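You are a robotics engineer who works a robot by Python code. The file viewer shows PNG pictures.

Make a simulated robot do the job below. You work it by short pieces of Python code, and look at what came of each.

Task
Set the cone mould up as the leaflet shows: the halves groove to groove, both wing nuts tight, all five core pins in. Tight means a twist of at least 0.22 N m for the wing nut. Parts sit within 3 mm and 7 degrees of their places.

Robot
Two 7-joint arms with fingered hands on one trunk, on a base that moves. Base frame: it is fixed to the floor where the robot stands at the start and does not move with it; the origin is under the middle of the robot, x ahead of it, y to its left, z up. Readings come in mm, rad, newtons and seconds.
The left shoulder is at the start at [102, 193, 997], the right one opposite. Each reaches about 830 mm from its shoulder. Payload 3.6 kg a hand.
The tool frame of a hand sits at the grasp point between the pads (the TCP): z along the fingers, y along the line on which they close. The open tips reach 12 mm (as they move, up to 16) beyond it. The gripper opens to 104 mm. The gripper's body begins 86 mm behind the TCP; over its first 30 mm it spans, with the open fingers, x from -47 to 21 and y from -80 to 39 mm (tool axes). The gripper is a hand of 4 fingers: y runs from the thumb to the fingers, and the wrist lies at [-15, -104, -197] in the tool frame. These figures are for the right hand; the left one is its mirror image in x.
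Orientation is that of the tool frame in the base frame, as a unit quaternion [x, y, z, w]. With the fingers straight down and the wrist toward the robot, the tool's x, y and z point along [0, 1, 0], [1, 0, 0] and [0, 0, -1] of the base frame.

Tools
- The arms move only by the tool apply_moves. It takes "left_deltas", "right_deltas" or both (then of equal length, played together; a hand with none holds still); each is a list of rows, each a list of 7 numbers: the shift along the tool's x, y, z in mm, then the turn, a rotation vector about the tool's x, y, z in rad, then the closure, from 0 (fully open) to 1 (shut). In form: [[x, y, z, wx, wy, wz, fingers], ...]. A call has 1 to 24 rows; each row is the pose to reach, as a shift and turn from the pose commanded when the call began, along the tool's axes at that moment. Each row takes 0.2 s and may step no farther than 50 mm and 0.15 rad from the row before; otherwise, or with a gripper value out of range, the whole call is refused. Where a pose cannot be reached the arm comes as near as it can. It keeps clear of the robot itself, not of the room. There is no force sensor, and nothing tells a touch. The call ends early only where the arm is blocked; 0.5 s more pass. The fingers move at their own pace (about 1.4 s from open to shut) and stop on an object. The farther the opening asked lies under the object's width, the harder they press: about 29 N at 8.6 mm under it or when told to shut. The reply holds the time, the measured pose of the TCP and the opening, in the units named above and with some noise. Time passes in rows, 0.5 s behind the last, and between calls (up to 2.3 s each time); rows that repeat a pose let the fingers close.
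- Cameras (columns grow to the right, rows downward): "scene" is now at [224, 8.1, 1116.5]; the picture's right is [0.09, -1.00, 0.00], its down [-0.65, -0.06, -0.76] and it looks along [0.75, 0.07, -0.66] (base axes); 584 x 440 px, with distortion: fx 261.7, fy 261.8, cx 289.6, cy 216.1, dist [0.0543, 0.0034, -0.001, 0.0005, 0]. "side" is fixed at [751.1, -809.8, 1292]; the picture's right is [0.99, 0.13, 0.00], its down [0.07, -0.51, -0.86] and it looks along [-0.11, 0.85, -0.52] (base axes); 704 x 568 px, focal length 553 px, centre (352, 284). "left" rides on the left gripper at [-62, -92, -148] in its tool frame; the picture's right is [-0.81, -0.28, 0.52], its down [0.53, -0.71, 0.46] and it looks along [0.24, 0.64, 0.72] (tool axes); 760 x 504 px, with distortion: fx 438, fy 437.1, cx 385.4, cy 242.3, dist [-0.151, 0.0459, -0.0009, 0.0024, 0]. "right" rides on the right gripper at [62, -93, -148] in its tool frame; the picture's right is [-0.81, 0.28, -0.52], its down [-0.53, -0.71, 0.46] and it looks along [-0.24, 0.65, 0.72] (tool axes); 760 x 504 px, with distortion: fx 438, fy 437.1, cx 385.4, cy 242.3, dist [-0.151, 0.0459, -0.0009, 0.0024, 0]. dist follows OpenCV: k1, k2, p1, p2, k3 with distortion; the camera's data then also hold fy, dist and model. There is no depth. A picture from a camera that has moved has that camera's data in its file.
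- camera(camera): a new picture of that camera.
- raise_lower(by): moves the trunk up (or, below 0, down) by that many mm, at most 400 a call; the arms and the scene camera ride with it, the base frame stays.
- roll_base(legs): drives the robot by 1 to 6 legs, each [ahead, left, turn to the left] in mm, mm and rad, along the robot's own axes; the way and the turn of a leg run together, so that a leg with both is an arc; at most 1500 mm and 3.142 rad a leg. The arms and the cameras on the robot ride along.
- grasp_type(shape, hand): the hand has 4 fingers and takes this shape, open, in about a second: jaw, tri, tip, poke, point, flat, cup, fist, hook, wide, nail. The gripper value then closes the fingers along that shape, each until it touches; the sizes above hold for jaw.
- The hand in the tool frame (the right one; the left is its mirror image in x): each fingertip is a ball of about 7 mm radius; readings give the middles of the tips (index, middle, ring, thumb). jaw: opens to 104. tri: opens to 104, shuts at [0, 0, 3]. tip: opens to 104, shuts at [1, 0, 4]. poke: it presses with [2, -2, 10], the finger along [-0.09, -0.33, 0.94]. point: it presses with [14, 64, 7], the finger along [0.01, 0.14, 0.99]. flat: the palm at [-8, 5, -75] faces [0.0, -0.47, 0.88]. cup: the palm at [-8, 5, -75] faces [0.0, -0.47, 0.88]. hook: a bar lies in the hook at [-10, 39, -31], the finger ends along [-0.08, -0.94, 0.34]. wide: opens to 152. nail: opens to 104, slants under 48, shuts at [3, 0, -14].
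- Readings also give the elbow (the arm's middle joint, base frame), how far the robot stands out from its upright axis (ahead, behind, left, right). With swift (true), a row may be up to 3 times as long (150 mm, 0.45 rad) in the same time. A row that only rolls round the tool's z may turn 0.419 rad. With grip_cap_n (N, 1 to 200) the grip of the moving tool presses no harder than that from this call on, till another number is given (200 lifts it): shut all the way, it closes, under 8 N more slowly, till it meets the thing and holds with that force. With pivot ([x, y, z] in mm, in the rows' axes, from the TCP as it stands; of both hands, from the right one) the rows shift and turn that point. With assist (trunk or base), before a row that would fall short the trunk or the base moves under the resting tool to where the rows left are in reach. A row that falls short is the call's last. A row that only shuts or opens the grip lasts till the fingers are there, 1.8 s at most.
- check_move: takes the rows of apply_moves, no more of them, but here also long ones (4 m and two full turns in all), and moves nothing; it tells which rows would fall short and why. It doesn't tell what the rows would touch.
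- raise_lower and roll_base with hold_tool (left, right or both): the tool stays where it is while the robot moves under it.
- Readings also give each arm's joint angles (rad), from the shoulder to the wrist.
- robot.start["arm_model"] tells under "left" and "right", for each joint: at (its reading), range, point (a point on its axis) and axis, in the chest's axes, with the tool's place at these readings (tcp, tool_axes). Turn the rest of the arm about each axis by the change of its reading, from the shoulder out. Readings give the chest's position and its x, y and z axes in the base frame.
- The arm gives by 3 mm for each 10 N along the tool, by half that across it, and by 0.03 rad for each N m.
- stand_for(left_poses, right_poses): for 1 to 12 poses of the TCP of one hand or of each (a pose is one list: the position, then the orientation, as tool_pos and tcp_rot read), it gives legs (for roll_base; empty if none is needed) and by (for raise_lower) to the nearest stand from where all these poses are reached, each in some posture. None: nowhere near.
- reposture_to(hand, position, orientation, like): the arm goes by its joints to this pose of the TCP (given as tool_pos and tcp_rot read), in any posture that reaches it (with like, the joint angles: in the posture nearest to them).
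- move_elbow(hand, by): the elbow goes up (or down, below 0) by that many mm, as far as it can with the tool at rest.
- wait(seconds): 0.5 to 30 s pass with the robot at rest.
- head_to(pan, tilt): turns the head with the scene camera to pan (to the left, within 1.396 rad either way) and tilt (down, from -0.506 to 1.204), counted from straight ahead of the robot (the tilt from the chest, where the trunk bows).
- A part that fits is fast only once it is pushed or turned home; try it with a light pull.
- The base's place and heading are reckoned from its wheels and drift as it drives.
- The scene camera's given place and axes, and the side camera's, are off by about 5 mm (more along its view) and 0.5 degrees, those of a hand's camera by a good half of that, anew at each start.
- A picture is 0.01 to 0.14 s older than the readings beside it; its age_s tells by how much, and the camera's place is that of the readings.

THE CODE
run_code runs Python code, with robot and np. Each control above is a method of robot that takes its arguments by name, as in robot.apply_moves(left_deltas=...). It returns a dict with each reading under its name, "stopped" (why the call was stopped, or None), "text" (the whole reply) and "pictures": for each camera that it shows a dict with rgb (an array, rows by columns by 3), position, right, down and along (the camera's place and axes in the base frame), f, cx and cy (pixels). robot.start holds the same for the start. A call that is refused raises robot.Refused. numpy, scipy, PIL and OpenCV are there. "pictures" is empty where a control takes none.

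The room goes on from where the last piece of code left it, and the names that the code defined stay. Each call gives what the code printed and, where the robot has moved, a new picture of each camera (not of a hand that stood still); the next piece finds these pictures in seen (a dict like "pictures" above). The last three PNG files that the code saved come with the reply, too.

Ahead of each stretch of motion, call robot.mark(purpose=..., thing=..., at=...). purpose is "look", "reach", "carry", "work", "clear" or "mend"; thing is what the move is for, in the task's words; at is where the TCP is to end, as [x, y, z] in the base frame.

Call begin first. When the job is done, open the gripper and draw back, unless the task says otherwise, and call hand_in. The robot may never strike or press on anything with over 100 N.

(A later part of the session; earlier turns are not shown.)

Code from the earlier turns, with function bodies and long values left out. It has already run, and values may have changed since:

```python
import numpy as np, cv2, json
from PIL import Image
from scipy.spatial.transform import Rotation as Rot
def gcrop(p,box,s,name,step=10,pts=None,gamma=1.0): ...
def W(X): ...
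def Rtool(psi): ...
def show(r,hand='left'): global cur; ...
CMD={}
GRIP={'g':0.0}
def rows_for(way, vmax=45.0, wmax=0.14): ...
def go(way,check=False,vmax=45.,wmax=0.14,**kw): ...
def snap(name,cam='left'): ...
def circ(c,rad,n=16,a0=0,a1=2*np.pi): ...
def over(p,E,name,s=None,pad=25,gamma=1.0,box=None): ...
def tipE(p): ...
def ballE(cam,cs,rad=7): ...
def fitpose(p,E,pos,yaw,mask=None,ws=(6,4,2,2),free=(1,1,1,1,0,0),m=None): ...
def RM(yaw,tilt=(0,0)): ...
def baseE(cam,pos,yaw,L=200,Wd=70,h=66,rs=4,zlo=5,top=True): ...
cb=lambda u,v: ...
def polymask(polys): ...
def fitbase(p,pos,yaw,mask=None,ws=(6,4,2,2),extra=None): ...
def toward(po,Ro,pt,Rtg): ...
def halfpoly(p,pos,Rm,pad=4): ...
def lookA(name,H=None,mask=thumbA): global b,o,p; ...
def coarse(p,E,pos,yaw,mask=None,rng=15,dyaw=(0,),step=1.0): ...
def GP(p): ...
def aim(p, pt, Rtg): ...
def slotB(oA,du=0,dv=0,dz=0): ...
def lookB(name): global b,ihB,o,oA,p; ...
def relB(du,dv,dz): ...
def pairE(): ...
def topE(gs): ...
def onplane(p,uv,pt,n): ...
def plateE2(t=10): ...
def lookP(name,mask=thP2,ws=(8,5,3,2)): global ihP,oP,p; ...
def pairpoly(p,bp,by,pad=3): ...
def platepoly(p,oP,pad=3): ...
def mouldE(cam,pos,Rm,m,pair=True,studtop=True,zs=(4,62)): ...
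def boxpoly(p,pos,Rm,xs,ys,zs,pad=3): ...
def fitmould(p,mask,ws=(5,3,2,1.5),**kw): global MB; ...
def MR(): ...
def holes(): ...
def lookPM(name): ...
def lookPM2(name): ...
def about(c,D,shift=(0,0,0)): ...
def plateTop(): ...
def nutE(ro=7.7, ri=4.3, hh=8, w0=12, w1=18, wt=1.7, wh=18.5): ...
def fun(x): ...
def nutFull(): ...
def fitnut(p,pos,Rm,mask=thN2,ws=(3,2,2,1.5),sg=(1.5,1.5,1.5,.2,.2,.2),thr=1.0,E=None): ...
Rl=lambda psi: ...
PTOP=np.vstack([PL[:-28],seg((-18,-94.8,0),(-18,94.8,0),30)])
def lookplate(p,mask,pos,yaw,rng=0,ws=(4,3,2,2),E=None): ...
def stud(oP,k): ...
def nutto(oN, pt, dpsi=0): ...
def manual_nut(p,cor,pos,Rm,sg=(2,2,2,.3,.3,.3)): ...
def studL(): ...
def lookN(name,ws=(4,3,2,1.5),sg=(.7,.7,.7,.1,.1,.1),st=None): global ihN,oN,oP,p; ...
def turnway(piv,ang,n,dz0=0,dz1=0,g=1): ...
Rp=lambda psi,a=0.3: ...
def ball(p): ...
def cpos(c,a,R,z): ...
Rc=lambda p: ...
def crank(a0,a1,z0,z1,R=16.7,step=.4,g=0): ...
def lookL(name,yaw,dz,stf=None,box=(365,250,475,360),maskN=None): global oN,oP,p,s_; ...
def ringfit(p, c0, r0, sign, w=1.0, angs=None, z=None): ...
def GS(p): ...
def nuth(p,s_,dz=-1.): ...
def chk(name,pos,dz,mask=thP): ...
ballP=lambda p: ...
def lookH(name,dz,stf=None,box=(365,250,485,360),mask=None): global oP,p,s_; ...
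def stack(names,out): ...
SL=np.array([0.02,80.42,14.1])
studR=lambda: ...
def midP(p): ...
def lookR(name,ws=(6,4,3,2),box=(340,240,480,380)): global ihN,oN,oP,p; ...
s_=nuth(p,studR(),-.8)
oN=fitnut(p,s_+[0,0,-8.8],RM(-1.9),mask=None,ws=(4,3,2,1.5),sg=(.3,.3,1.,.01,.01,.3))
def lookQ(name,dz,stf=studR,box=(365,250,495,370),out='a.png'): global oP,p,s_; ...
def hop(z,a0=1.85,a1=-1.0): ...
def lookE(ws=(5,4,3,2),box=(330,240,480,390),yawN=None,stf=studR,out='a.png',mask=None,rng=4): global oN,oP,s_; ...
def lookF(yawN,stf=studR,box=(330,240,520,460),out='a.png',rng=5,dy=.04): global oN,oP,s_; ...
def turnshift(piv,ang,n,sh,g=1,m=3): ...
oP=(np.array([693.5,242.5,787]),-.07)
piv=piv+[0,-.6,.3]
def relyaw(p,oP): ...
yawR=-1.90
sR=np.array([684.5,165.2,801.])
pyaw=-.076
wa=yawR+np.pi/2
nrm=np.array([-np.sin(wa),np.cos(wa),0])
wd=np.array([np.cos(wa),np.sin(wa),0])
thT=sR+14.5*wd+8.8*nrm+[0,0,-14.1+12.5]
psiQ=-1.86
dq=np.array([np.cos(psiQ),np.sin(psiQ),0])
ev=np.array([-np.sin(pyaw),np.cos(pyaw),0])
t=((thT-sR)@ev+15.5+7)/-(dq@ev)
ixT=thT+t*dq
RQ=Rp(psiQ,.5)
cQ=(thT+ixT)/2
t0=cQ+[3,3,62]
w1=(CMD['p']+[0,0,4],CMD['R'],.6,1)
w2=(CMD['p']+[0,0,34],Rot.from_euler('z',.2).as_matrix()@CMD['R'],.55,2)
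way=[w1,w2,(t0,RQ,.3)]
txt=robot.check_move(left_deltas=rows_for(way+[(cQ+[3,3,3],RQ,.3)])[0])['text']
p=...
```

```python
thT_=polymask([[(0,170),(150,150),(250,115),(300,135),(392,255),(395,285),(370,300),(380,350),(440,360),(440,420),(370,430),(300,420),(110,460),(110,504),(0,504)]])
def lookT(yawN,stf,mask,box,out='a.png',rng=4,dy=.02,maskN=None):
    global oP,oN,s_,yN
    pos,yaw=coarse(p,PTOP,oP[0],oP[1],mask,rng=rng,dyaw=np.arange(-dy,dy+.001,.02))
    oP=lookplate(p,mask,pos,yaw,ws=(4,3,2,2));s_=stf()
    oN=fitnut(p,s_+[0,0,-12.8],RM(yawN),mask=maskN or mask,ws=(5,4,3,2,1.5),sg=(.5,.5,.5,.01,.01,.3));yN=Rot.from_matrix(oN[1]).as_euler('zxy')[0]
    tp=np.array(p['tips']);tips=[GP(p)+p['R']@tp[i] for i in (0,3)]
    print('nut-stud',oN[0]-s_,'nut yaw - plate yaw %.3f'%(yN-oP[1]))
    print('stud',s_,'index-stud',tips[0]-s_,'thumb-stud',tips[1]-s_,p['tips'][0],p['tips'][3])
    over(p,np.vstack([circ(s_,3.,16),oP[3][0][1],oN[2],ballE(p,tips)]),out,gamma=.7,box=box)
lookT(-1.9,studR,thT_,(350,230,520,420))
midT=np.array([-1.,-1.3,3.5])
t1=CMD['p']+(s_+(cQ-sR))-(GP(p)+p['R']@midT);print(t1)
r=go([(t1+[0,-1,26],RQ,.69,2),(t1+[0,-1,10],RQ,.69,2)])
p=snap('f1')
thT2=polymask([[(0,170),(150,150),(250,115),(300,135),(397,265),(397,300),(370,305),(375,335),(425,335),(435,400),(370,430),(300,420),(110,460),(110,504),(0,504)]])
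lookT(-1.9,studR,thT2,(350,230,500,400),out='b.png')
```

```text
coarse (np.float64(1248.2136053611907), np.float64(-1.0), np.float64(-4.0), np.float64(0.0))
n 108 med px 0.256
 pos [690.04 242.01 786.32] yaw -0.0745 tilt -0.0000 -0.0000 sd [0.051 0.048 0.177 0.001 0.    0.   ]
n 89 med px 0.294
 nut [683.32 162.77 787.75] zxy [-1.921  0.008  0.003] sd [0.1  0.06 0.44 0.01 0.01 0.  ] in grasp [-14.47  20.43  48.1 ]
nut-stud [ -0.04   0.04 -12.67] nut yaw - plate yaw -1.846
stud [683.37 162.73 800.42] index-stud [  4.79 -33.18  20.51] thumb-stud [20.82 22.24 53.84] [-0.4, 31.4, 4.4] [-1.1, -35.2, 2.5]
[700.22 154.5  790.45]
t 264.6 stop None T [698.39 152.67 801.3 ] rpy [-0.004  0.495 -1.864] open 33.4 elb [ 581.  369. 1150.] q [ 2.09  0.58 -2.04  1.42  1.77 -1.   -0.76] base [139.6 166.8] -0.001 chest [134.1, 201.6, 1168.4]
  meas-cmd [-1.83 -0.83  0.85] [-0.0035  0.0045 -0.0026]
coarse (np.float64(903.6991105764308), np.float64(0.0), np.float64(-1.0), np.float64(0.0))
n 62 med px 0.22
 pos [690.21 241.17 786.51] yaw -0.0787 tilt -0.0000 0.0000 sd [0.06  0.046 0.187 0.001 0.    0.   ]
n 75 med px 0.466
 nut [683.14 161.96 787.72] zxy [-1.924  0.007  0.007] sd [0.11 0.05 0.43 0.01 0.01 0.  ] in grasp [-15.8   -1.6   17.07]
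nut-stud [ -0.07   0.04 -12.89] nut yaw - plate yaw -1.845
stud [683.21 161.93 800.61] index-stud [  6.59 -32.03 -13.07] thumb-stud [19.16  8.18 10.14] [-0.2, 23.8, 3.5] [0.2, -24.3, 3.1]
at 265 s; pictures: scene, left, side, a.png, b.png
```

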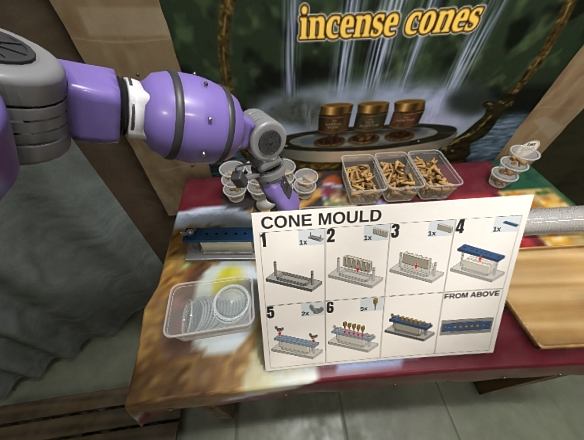

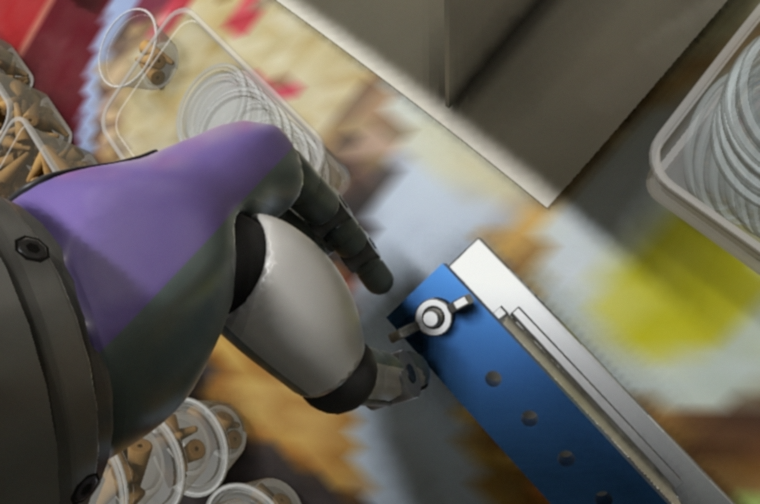

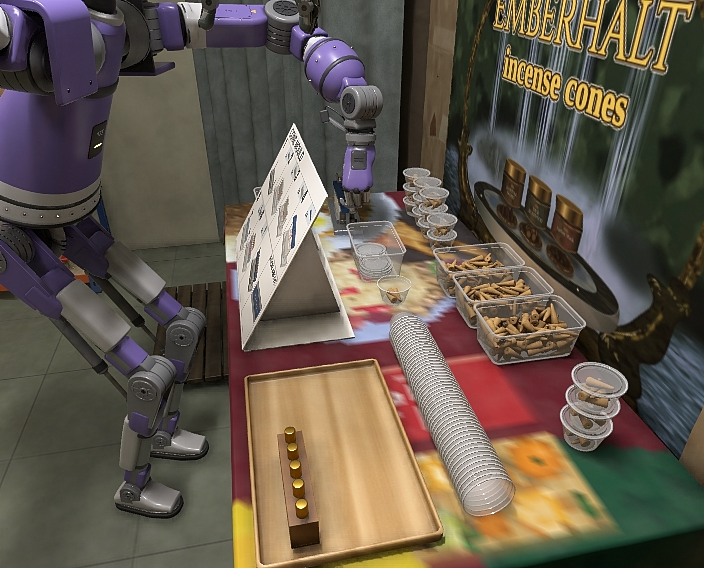

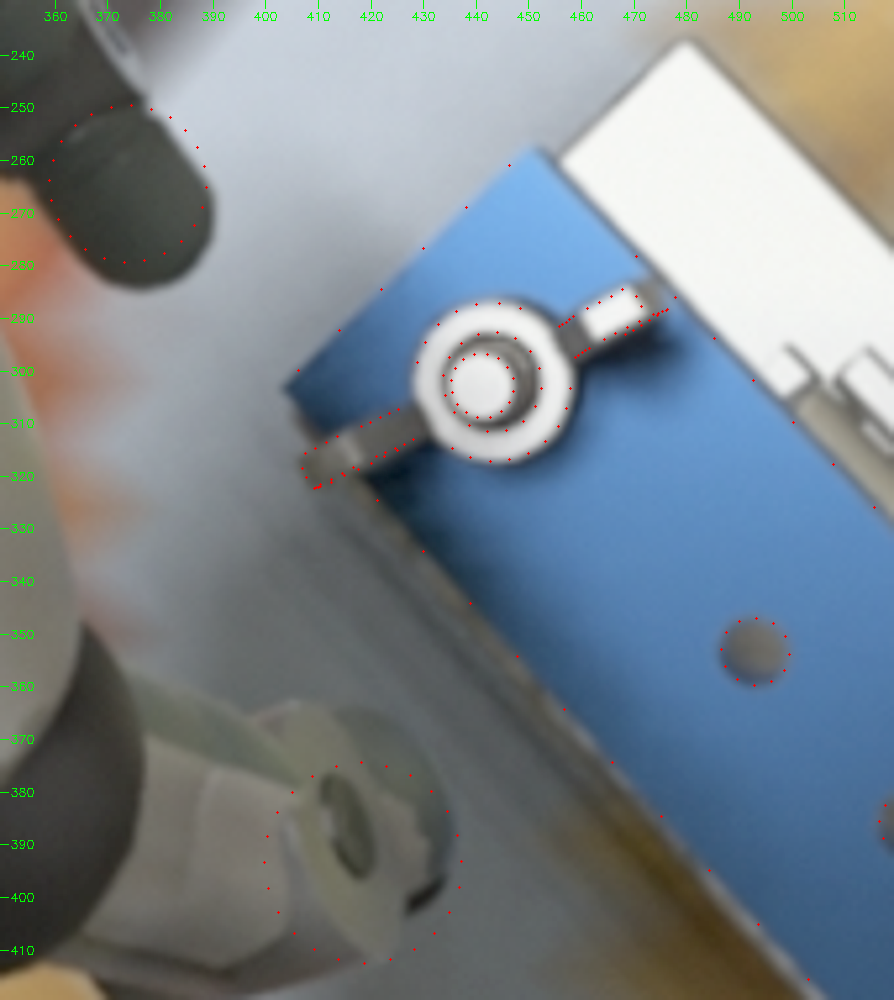

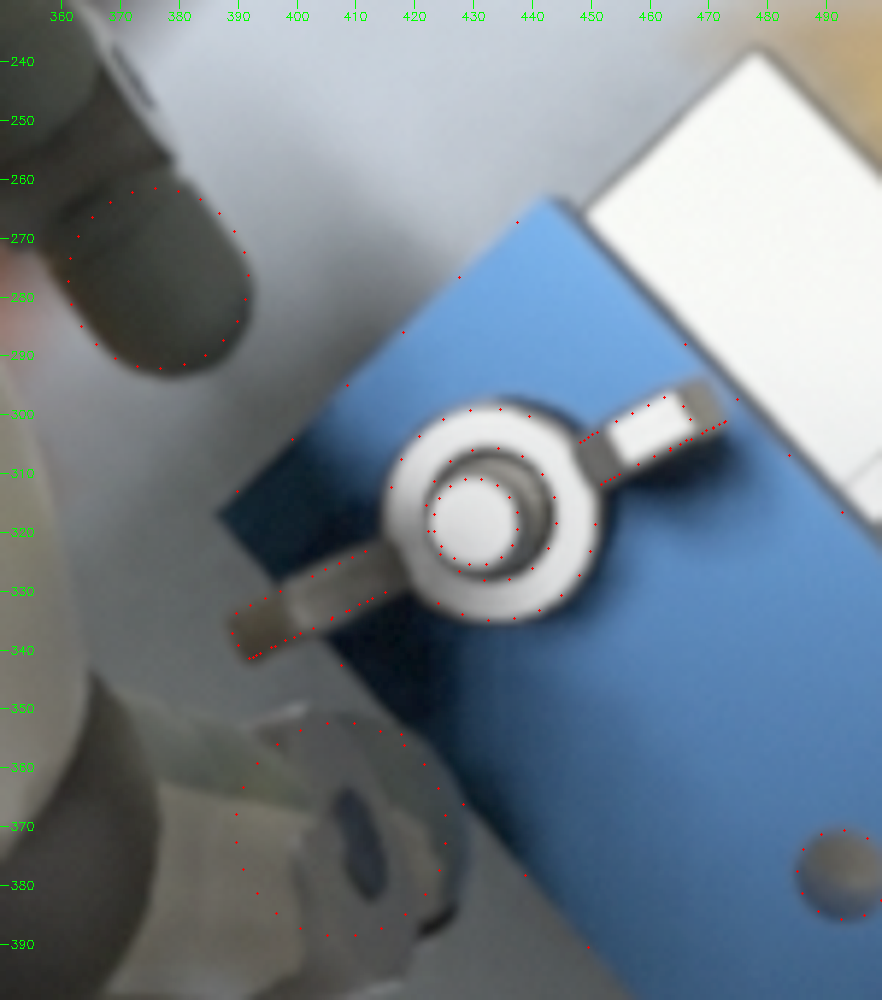

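```python
t1=CMD['p']+[-.2,2.2,-9.6]
robot.mark(purpose='work',thing='second wing nut',at=list(W(t1)))
r=go([(t1,RQ,.69,2),(t1,RQ,1.,1)],grip_cap_n=28)
p=snap('f2')
thT3=polymask([[(0,170),(150,150),(250,115),(300,135),(405,280),(400,305),(370,315),(385,332),(422,328),(430,390),(370,430),(300,420),(110,460),(110,504),(0,504)]])
lookT(-2.0,studR,thT3,(350,230,500,400))
ps=snap('f2s','side');gcrop(ps,(325,170,385,235),14,'b.png',gamma=.8)
```

```text
t 270.4 stop None T [697.92 155.27 791.2 ] rpy [-0.001  0.479 -1.862] open 13.7 elb [ 580.  374. 1144.] q [ 2.06  0.59 -2.04  1.41  1.77 -0.98 -0.78] base [139.6 166.8] -0.001 chest [134.4, 201.8, 1168.4]
  meas-cmd [-2.1  -0.43  0.35] [-0.0199  0.0072 -0.0012]
coarse (np.float64(830.9403703029425), np.float64(-1.0), np.float64(1.0), np.float64(0.0))
n 63 med px 0.575
 pos [687.39 240.8  791.11] yaw -0.0777 tilt -0.0000 -0.0000 sd [0.073 0.076 0.257 0.001 0.    0.   ]
n 66 med px 0.519
 nut [681.05 162.94 791.52] zxy [-1.974  0.02   0.015] sd [0.11 0.07 0.45 0.01 0.01 0.  ] in grasp [-17.45  -6.17   3.33]
nut-stud [  0.58   1.39 -13.7 ] nut yaw - plate yaw -1.896
stud [680.46 161.55 805.21] index-stud [ 10.82 -18.97 -23.19] thumb-stud [ 17.99   1.47 -10.38] [-1.8, 12.9, 4.1] [-0.8, -12.2, 2.7]
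at 273 s; pictures: scene, left, side, a.png, b.png
```

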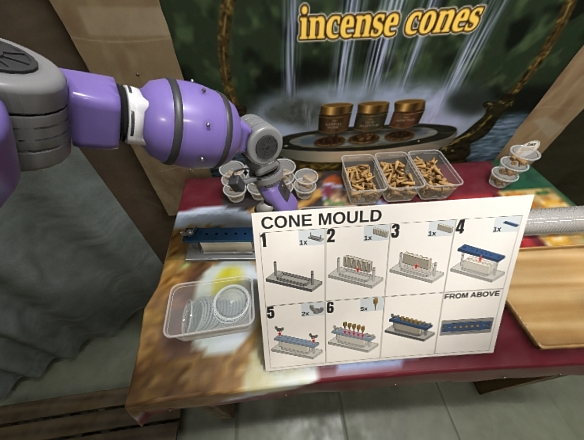

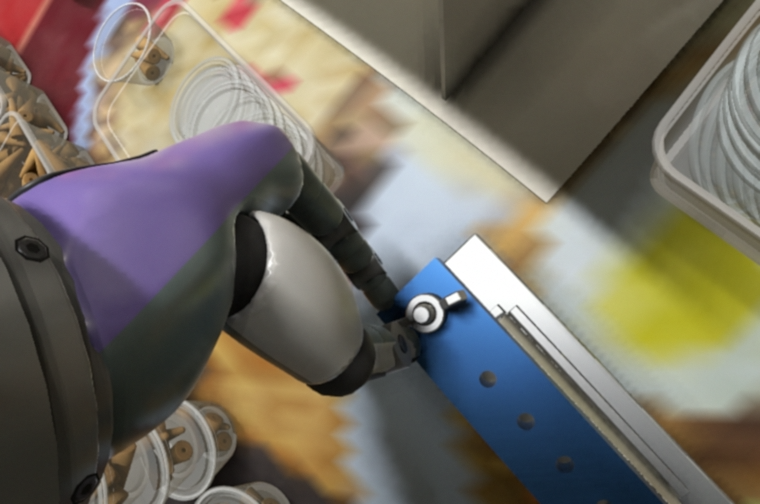

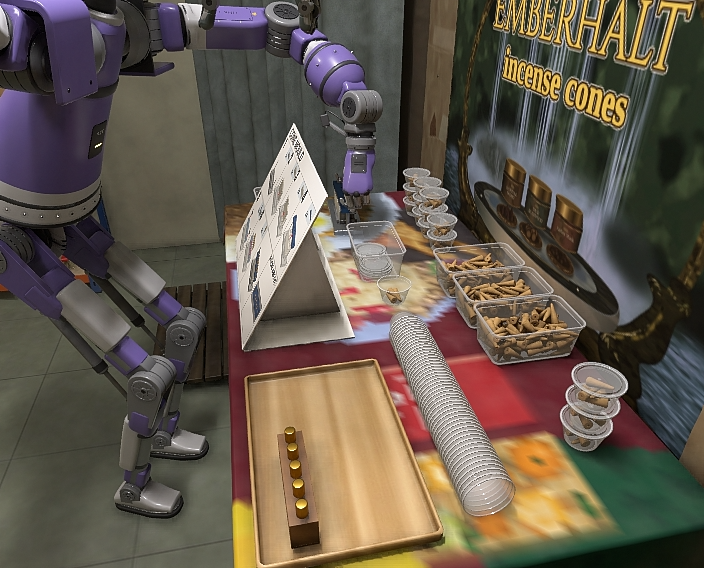

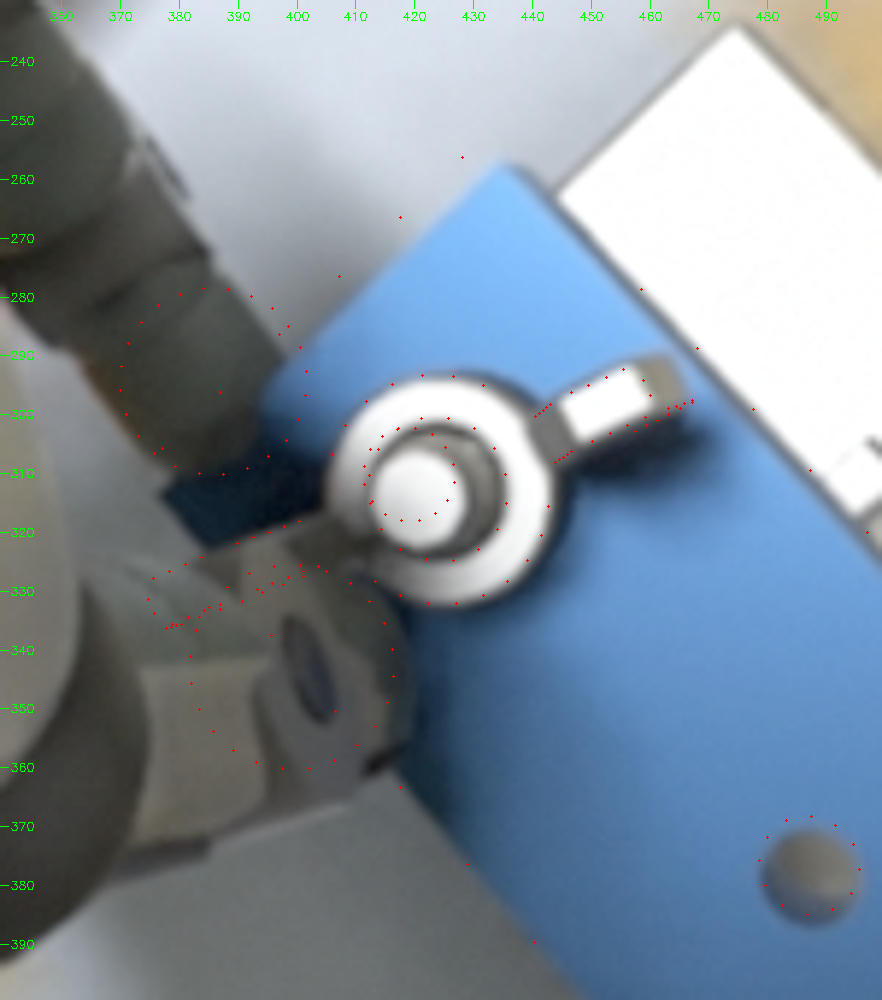

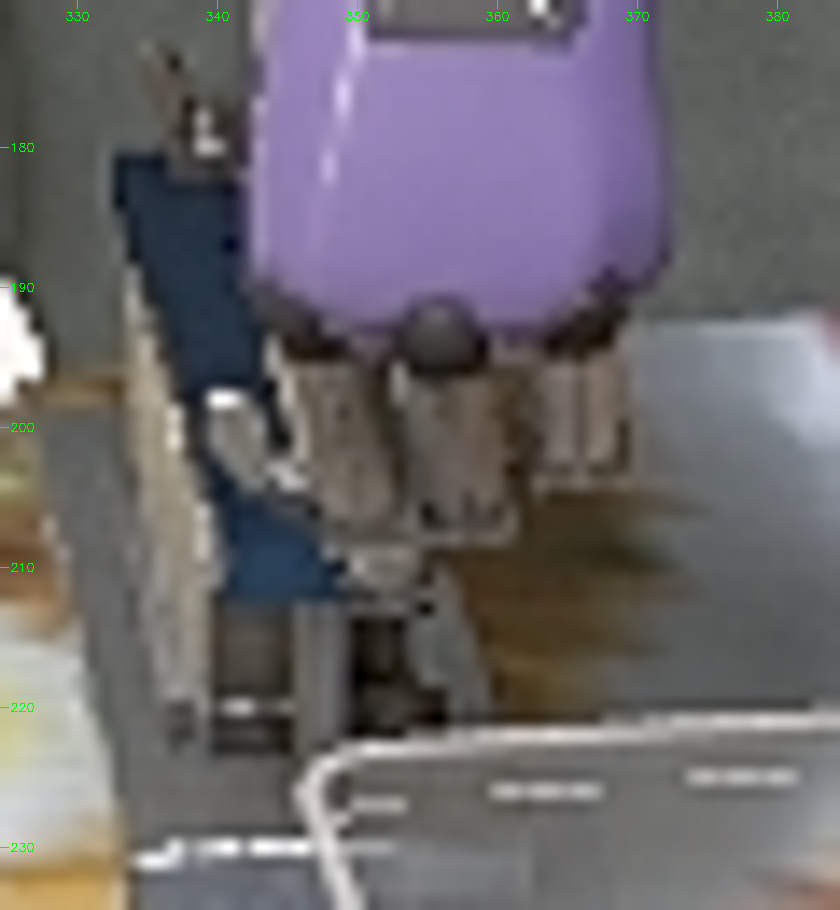

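```python
def lookT(yawN,stf,mask,box,out='a.png',rng=4,dy=.02,maskN=None,z=786.6):
    global oP,oN,s_,yN
    pos,yaw=coarse(p,PTOP,np.r_[oP[0][:2],z],oP[1],mask,rng=rng,dyaw=np.arange(-dy,dy+.001,.02))
    o=fitpose(p,PTOP,pos,yaw,mask=mask,ws=(3,2),free=(1,1,0,1,0,0))
    oP=lookplate(p,mask,o[0],o[1],ws=(2,1.5,1.5));s_=stf()
    oN=fitnut(p,s_+[0,0,-12.8],RM(yawN),mask=maskN or mask,ws=(5,4,3,2,1.5),sg=(.5,.5,.5,.01,.01,.3));yN=Rot.from_matrix(oN[1]).as_euler('zxy')[0]
    tp=np.array(p['tips']);tips=[GP(p)+p['R']@tp[i] for i in (0,3)]
    print('nut-stud',oN[0]-s_,'nut yaw - plate yaw %.3f'%(yN-oP[1]))
    print('stud',s_,'index-stud',tips[0]-s_,'thumb-stud',tips[1]-s_,p['tips'][0],p['tips'][3])
    over(p,np.vstack([circ(s_,3.,16),oP[3][0][1],oN[2],ballE(p,tips)]),out,gamma=.7,box=box)
oP=(np.array([690,241.5,786.6]),-.076)
lookT(-1.97,studR,thT3,(350,230,500,400))
```

```text
coarse (np.float64(870.7137838688668), np.float64(-1.0), np.float64(0.0), np.float64(0.0))
n 53 med px 0.203
 pos [689.03 241.74 786.6 ] yaw -0.0790 tilt 0.0000 0.0000 sd [0.043 0.038 0.001 0.001 0.    0.   ]
n 66 med px 0.178
 pos [689.14 241.8  786.21] yaw -0.0784 tilt -0.0000 0.0000 sd [0.052 0.047 0.189 0.001 0.    0.   ]
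n 66 med px 0.305
 nut [682.1  162.57 787.16] zxy [-1.977  0.029 -0.   ] sd [0.11 0.07 0.43 0.01 0.01 0.  ] in grasp [-16.33  -4.13   7.17]
nut-stud [ -0.06   0.02 -13.15] nut yaw - plate yaw -1.899
stud [682.16 162.55 800.31] index-stud [  9.12 -19.97 -18.28] thumb-stud [16.29  0.46 -5.48] [-1.8, 12.9, 4.1] [-0.8, -12.2, 2.7]
at 273 s; pictures: a.png
```

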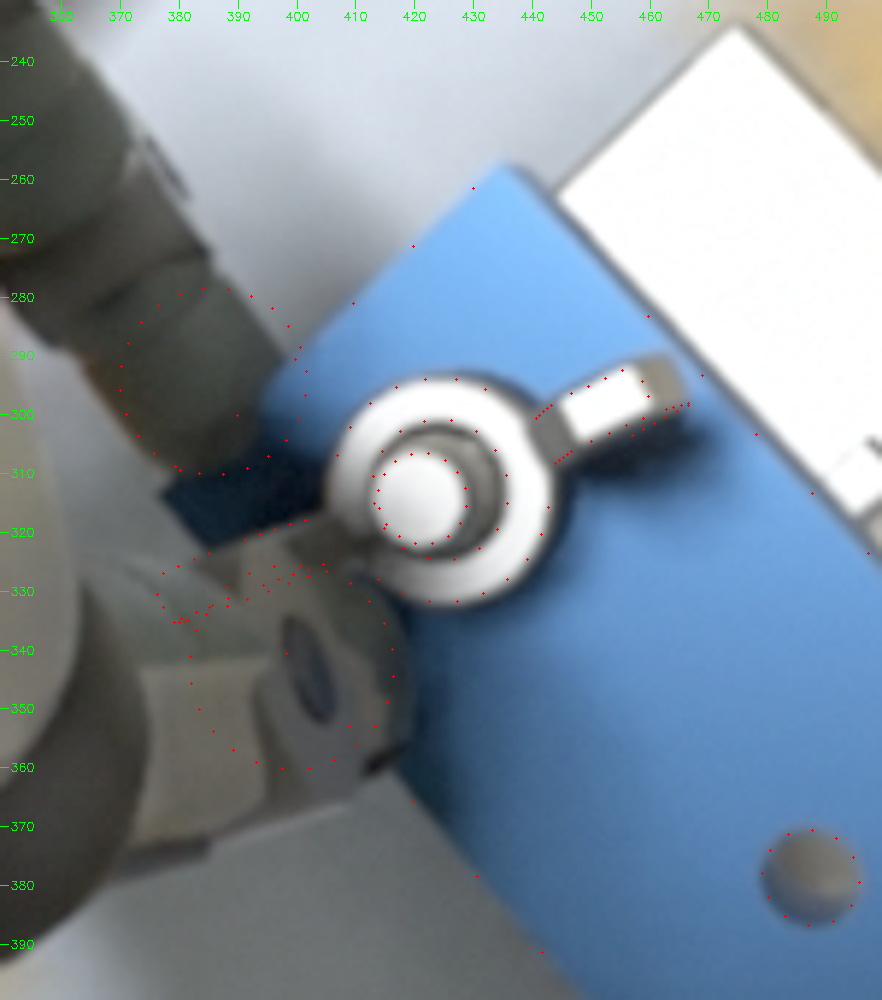

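```python
sL=oP[0]+RM(oP[1])@SL+[1.5,1.5,0];sL[2]=801;print(sL)
RN=Rp(-.27,-.02)
midT=np.array([-1.,-.3,3.3])
t1=sL+[0,0,-4.3]-RN@midT+[1.5,3,0]
a=CMD['p'].copy()
robot.mark(purpose='clear',thing='second wing nut',at=list(W(a+[0,0,40])))
r=go([(a,RQ,.68,1),(a+[0,0,14],RQ,.66,1)],grip_cap_n=25)
p=snap('f3');lookT(-1.97,studR,thT2,(350,230,500,400),out='b.png')
robot.mark(purpose='reach',thing='left wing nut',at=list(W(t1)))
r=go([(a+[0,12,45],Rp(-1.7,.45),.68,2),(t1+[0,-12,45],Rp(-.4,0),.74),(t1+[0,0,24],RN,.75,2)])
p=snap('g0');print(p['tips'])
Image.fromarray(p['rgb']).resize((1520,1008),Image.BICUBIC).save('a.png')
```

```text
[696.96 323.47 801.  ]
t 276.2 stop None T [696.97 154.97 805.7 ] rpy [-0.002  0.495 -1.864] open 36.5 elb [ 580.  376. 1153.] q [ 2.09  0.59 -2.03  1.44  1.77 -1.02 -0.76] base [139.6 166.8] -0.001 chest [133.9, 201.7, 1168.4]
  meas-cmd [-3.05 -0.73  0.85] [-0.0041  0.0026 -0.0031]
coarse (np.float64(979.999673033868), np.float64(1.0), np.float64(1.0), np.float64(0.0))
n 68 med px 0.21
 pos [689.84 242.59 786.6 ] yaw -0.0760 tilt -0.0000 0.0000 sd [0.035 0.036 0.001 0.001 0.    0.   ]
n 73 med px 0.178
 pos [689.93 242.65 786.27] yaw -0.0757 tilt -0.0000 0.0000 sd [0.05  0.046 0.166 0.001 0.    0.   ]
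n 86 med px 0.339
 nut [683.01 163.34 787.76] zxy [-1.925 -0.004  0.009] sd [0.11 0.06 0.41 0.01 0.01 0.  ] in grasp [-14.96   3.09  19.71]
nut-stud [ -0.15  -0.05 -12.62] nut yaw - plate yaw -1.849
stud [683.16 163.38 800.37] index-stud [  5.66 -29.91  -9.32] thumb-stud [19.19 12.18 16.15] [-0.8, 25.2, 4.0] [0.0, -25.8, 2.6]
t 279.4 stop None T [697.01 326.76 823.9 ] rpy [-0.002 -0.018 -0.269] open 25.2 elb [ 445.  584. 1145.] q [ 2.04  1.4  -2.03  2.07  0.63 -0.77  1.21] base [139.6 166.8] -0.001 chest [133.5, 200.8, 1169.9]
  meas-cmd [-1.94 -0.61 -0.11] [-0.0015  0.0021  0.0005]
[[0.4, 19.9, 3.6], [7.4, -4.1, -46.6], [24.9, -7.5, -54.6], [-0.1, -20.6, 3.0]]
at 279 s; pictures: scene, left, side, b.png, a.png
```

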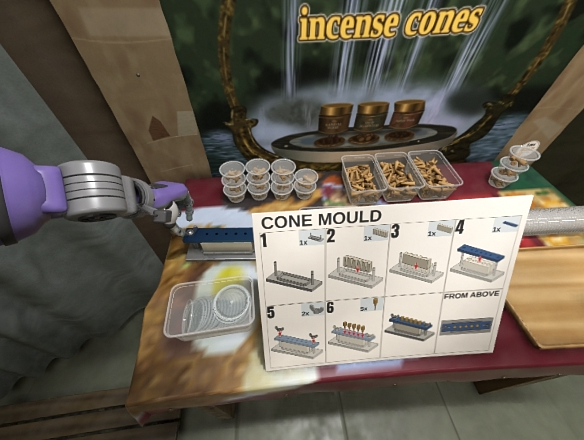

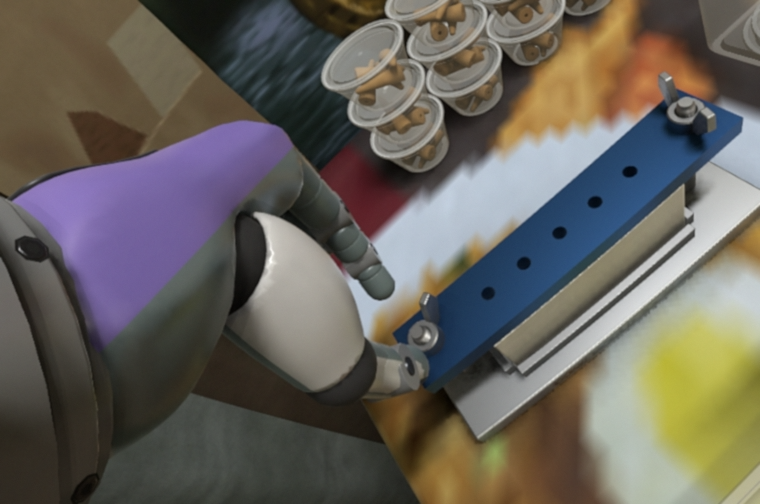

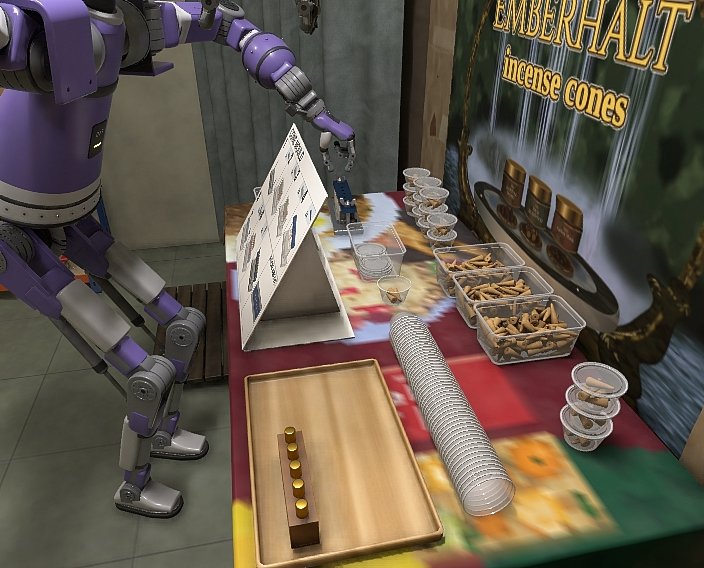

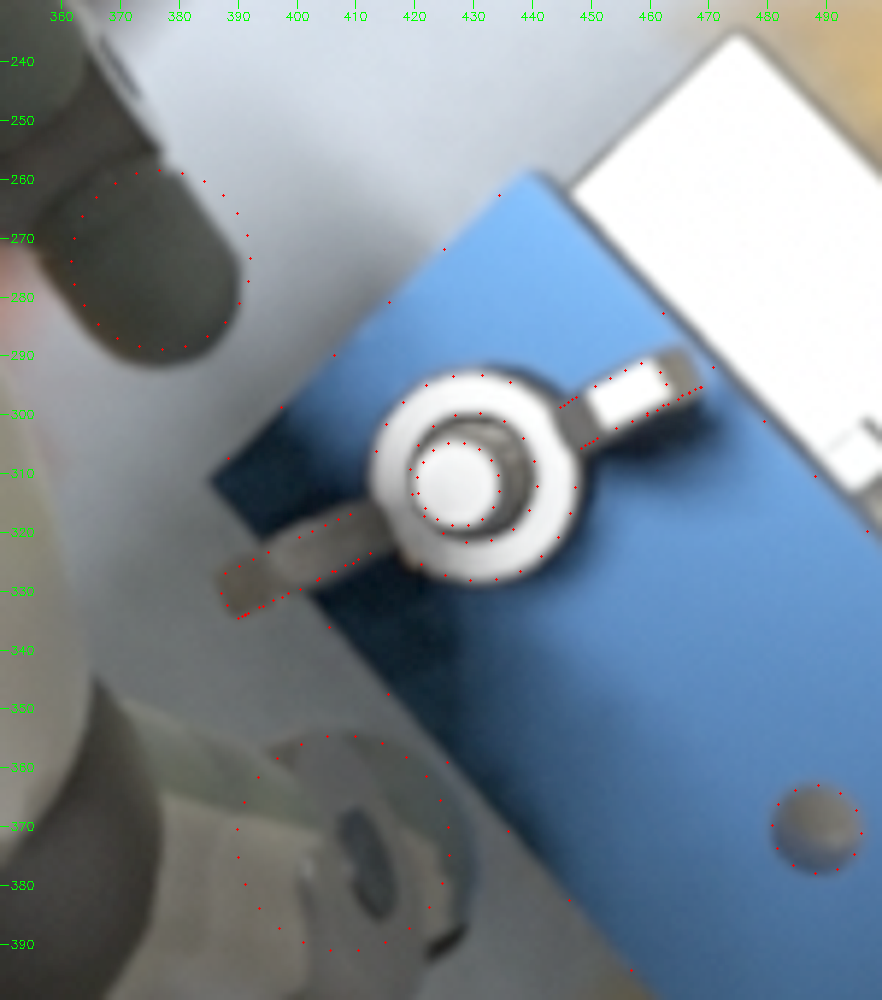

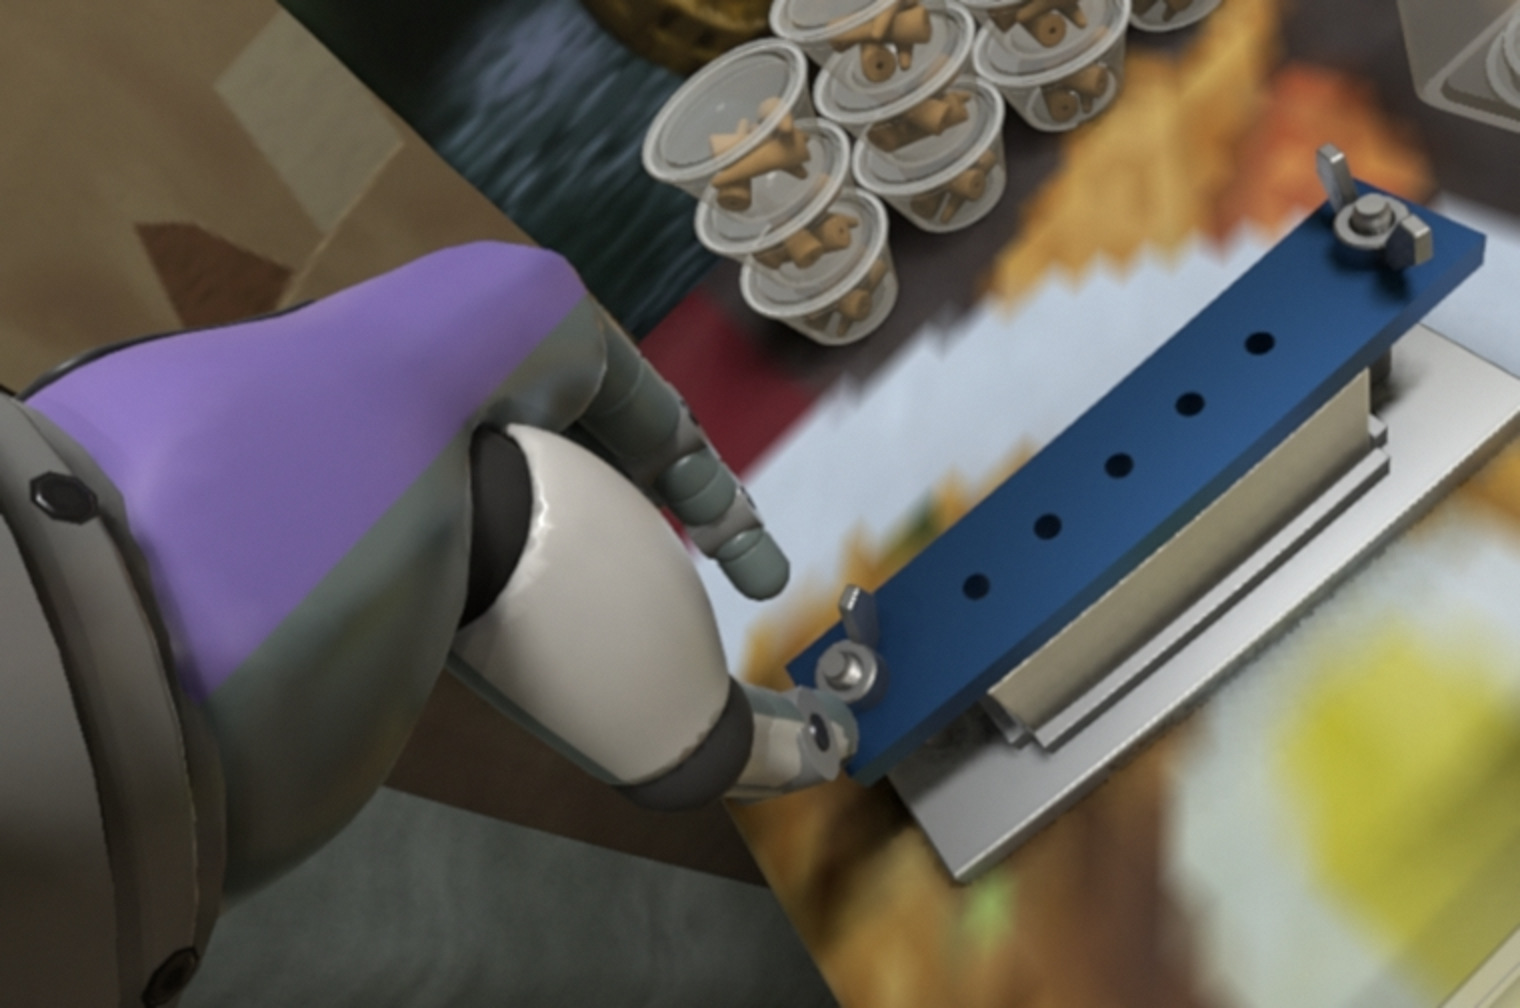

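```python
thG=polymask([[(0,170),(150,150),(250,115),(300,135),(398,275),(398,300),(370,305),(375,340),(420,345),(432,370),(420,395),(370,402),(330,408),(110,460),(110,504),(0,504)]])
oP=(np.array([692.,243,786.6]),-.076)
lookT(.48,studL,thG,(350,260,480,400))
midT=np.array([.1,-.35,3.3]);midP=lambda p:GP(p)+p['R']@midT
t1=CMD['p']+(s_+[0,0,-4.2]-midP(p));print(t1-CMD['p'])
r=go([(t1+[0,0,10],CMD['R'],.75,1),(t1,CMD['R'],.75,2)])
p=snap('g1');lookT(.48,studL,thG,(350,250,480,400),out='b.png')
```

```text
coarse (np.float64(1633.6585043865086), np.float64(2.0), np.float64(0.0), np.float64(0.0))
n 119 med px 0.092
 pos [693.59 242.82 786.6 ] yaw -0.0787 tilt -0.0000 0.0000 sd [0.024 0.034 0.001 0.001 0.    0.   ]
n 120 med px 0.089
 pos [693.62 242.8  786.55] yaw -0.0787 tilt -0.0000 0.0000 sd [0.073 0.052 0.128 0.001 0.    0.   ]
n 54 med px 0.511
 nut [699.68 322.62 787.94] zxy [ 0.498  0.005 -0.008] sd [0.26 0.08 0.37 0.01 0.01 0.01] in grasp [-1.39  0.36 37.62]
nut-stud [ -0.28  -0.35 -12.7 ] nut yaw - plate yaw 0.576
stud [699.96 322.97 800.65] index-stud [18.44 -3.6  21.66] thumb-stud [-20.73   6.7   21.52] [0.4, 19.9, 3.6] [-0.1, -20.6, 3.0]
[  1.16  -1.5  -25.79]
t 280.5 stop None T [698.81 324.33 799.3 ] rpy [ 0.001 -0.018 -0.27 ] open 25.2 elb [ 457.  578. 1142.] q [ 2.04  1.36 -2.11  2.02  0.54 -0.72  1.3 ] base [139.6 166.8] -0.001 chest [134.7, 201.1, 1168.8]
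  meas-cmd [-1.3  -1.54  1.09] [0.0012 0.0013 0.0005]
coarse (np.float64(1556.7804468431293), np.float64(1.0), np.float64(-1.0), np.float64(0.0))
n 118 med px 0.249
 pos [694.83 241.64 786.6 ] yaw -0.0794 tilt -0.0000 -0.0000 sd [0.025 0.042 0.001 0.001 0.    0.   ]
n 118 med px 0.096
 pos [694.03 242.04 787.91] yaw -0.0797 tilt -0.0000 0.0000 sd [0.07  0.048 0.108 0.001 0.    0.   ]
n 50 med px 0.382
 nut [700.59 322.1  788.81] zxy [ 0.48   0.018 -0.004] sd [0.25 0.08 0.33 0.01 0.01 0.01] in grasp [-1.63 -1.37 13.79]
nut-stud [  0.14  -0.11 -13.2 ] nut yaw - plate yaw 0.559
stud [700.45 322.2  802.01] index-stud [21.   -3.77 -2.62] thumb-stud [-18.18   6.53  -2.77] [0.4, 19.9, 3.6] [-0.1, -20.6, 3.0]
at 280 s; pictures: scene, left, side, a.png, b.png
```

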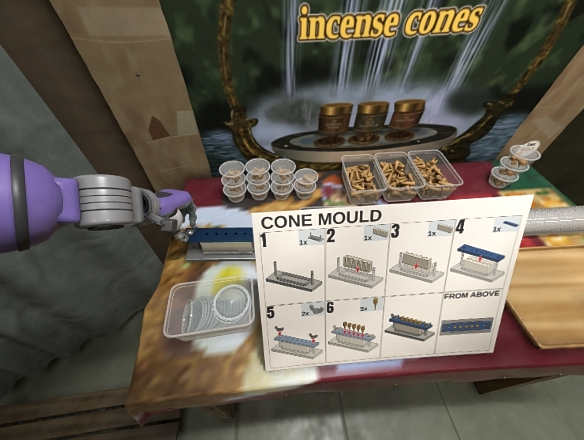

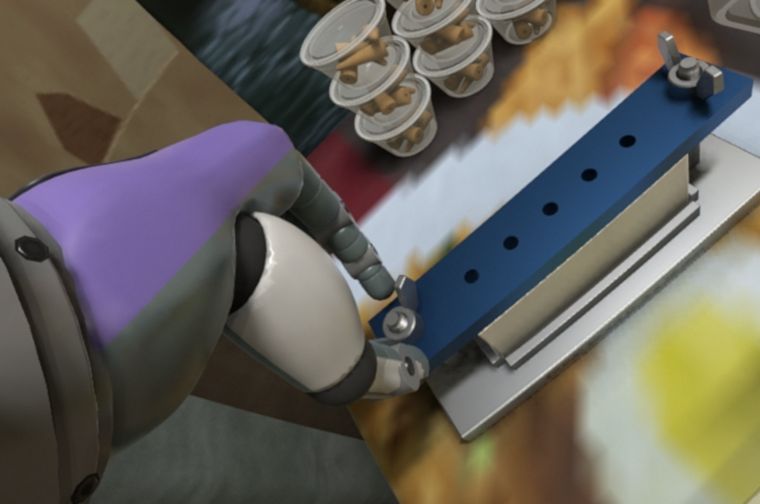

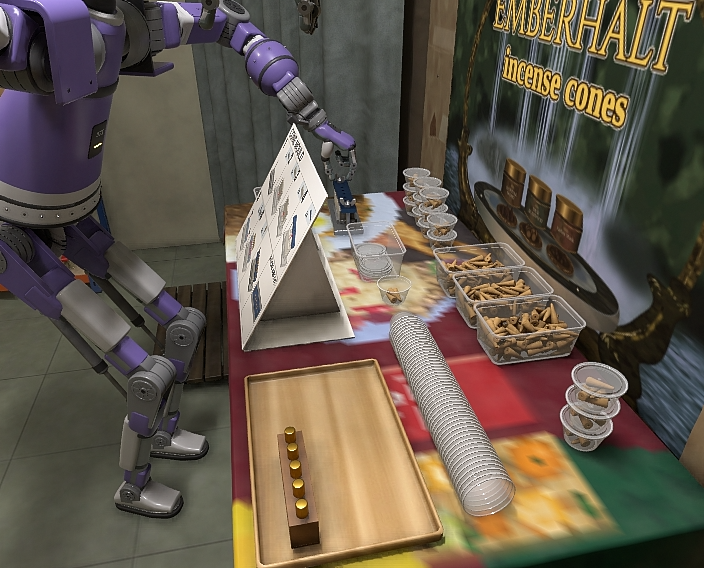

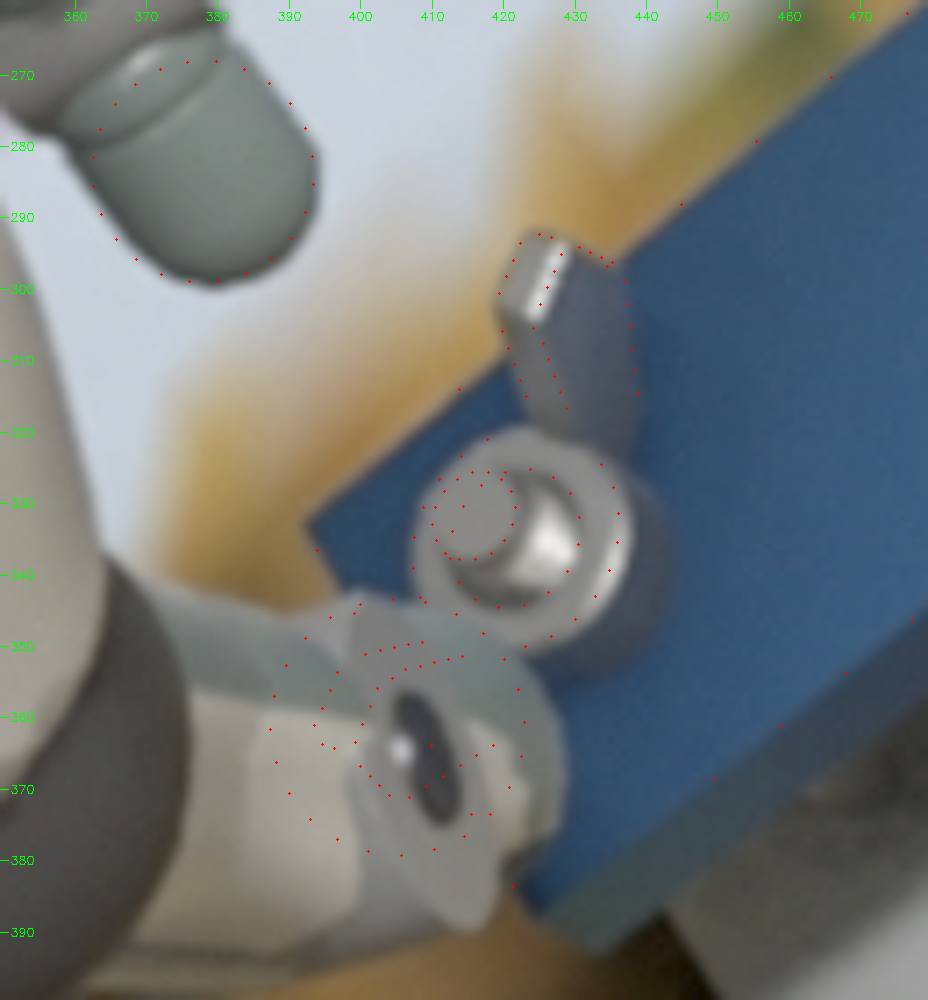

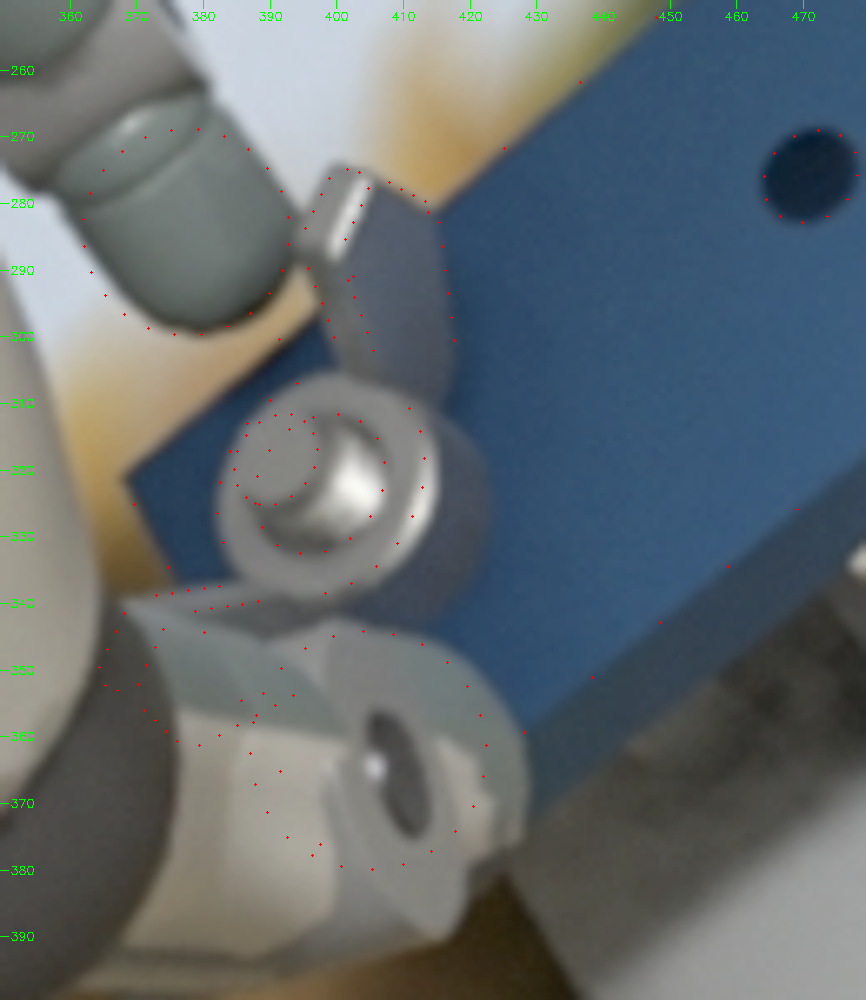

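```python
t1=CMD['p']+[-1.,-.2,-1.9]
robot.mark(purpose='work',thing='left wing nut',at=list(W(t1)))
r=go([(t1,CMD['R'],.78,1),(t1,CMD['R'],1.,1)],grip_cap_n=22)
p=snap('g2')
thG2=polymask([[(0,170),(150,150),(250,115),(300,135),(398,275),(398,300),(375,310),(380,330),(412,330),(428,355),(420,390),(370,402),(330,408),(110,460),(110,504),(0,504)]])
lookT(.45,studL,thG2,(350,250,480,400),out='x1.png')
hub=p['R'].T@(s_-GP(p));print('stud in hand',hub)
piv=CMD['p']+CMD['R']@hub
r=go(turnshift(piv,-.9,7,(0,0,0)))
p=snap('g3');lookT(-.35,studL,thG2,(350,250,480,400),out='x2.png');stack(['x1.png','x2.png'],'a.png')
```

```text
t 281.7 stop None T [697.89 325.92 798.7 ] rpy [-0.001 -0.017 -0.268] open 15.9 elb [ 457.  576. 1141.] q [ 2.04  1.35 -2.11  2.03  0.54 -0.72  1.31] base [139.6 166.8] -0.001 chest [134.3, 201.0, 1168.8]
  meas-cmd [-1.23  0.26  2.39] [0.0003 0.0031 0.0019]
coarse (np.float64(1496.2586221740312), np.float64(-2.0), np.float64(-1.0), np.float64(0.0))
n 116 med px 0.235
 pos [692.3  241.56 786.6 ] yaw -0.0781 tilt 0.0000 0.0000 sd [0.024 0.039 0.001 0.001 0.    0.   ]
n 116 med px 0.106
 pos [692.9  241.26 785.63] yaw -0.0782 tilt -0.0000 0.0000 sd [0.075 0.051 0.114 0.001 0.    0.   ]
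n 28 med px 0.284
 nut [699.27 321.05 786.62] zxy [ 0.502  0.006 -0.003] sd [0.29 0.09 0.37 0.01 0.01 0.01] in grasp [-0.57  0.34 12.38]
nut-stud [  0.07  -0.39 -13.11] nut yaw - plate yaw 0.580
stud [699.2  321.43 799.73] index-stud [12.57 -5.1  -3.6 ] thumb-stud [-12.55   3.46  -3.95] [-1.8, 13.8, 3.1] [-0.2, -12.7, 3.0]
stud in hand [-0.22  0.39 -0.73]
t 283.5 stop None T [699.92 324.15 800.9 ] rpy [ 0.002 -0.029 -1.164] open 10.5 elb [ 461.  570. 1138.] q [ 1.94  1.34 -1.96  1.68  2.07 -0.52 -0.9 ] base [139.6 166.8] -0.001 chest [132.9, 199.5, 1171.2]
  meas-cmd [ 0.45 -1.63  4.59] [-0.0072 -0.005   0.006 ]
coarse (np.float64(1526.9309739885732), np.float64(-2.0), np.float64(1.0), np.float64(0.0))
n 112 med px 0.201
 pos [690.89 242.34 786.6 ] yaw -0.0781 tilt 0.0000 0.0000 sd [0.03  0.054 0.001 0.001 0.    0.   ]
n 112 med px 0.181
 pos [690.97 242.2  786.44] yaw -0.0780 tilt -0.0000 0.0000 sd [0.109 0.181 0.205 0.001 0.    0.   ]
n 28 med px 0.251
 nut [696.37 322.29 787.04] zxy [-0.293  0.003 -0.013] sd [0.24 0.22 0.38 0.01 0.01 0.01] in grasp [-2.08 -1.9  16.39]
nut-stud [ -0.88  -0.09 -13.49] nut yaw - plate yaw -0.215
stud [697.26 322.38 800.54] index-stud [ 1.41 -7.79  1.32] thumb-stud [-3.58  4.03  2.16] [-3.0, 6.5, 1.8] [-2.9, -6.3, 0.6]
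at 284 s; pictures: scene, left, side, x1.png, x2.png, a.png
```

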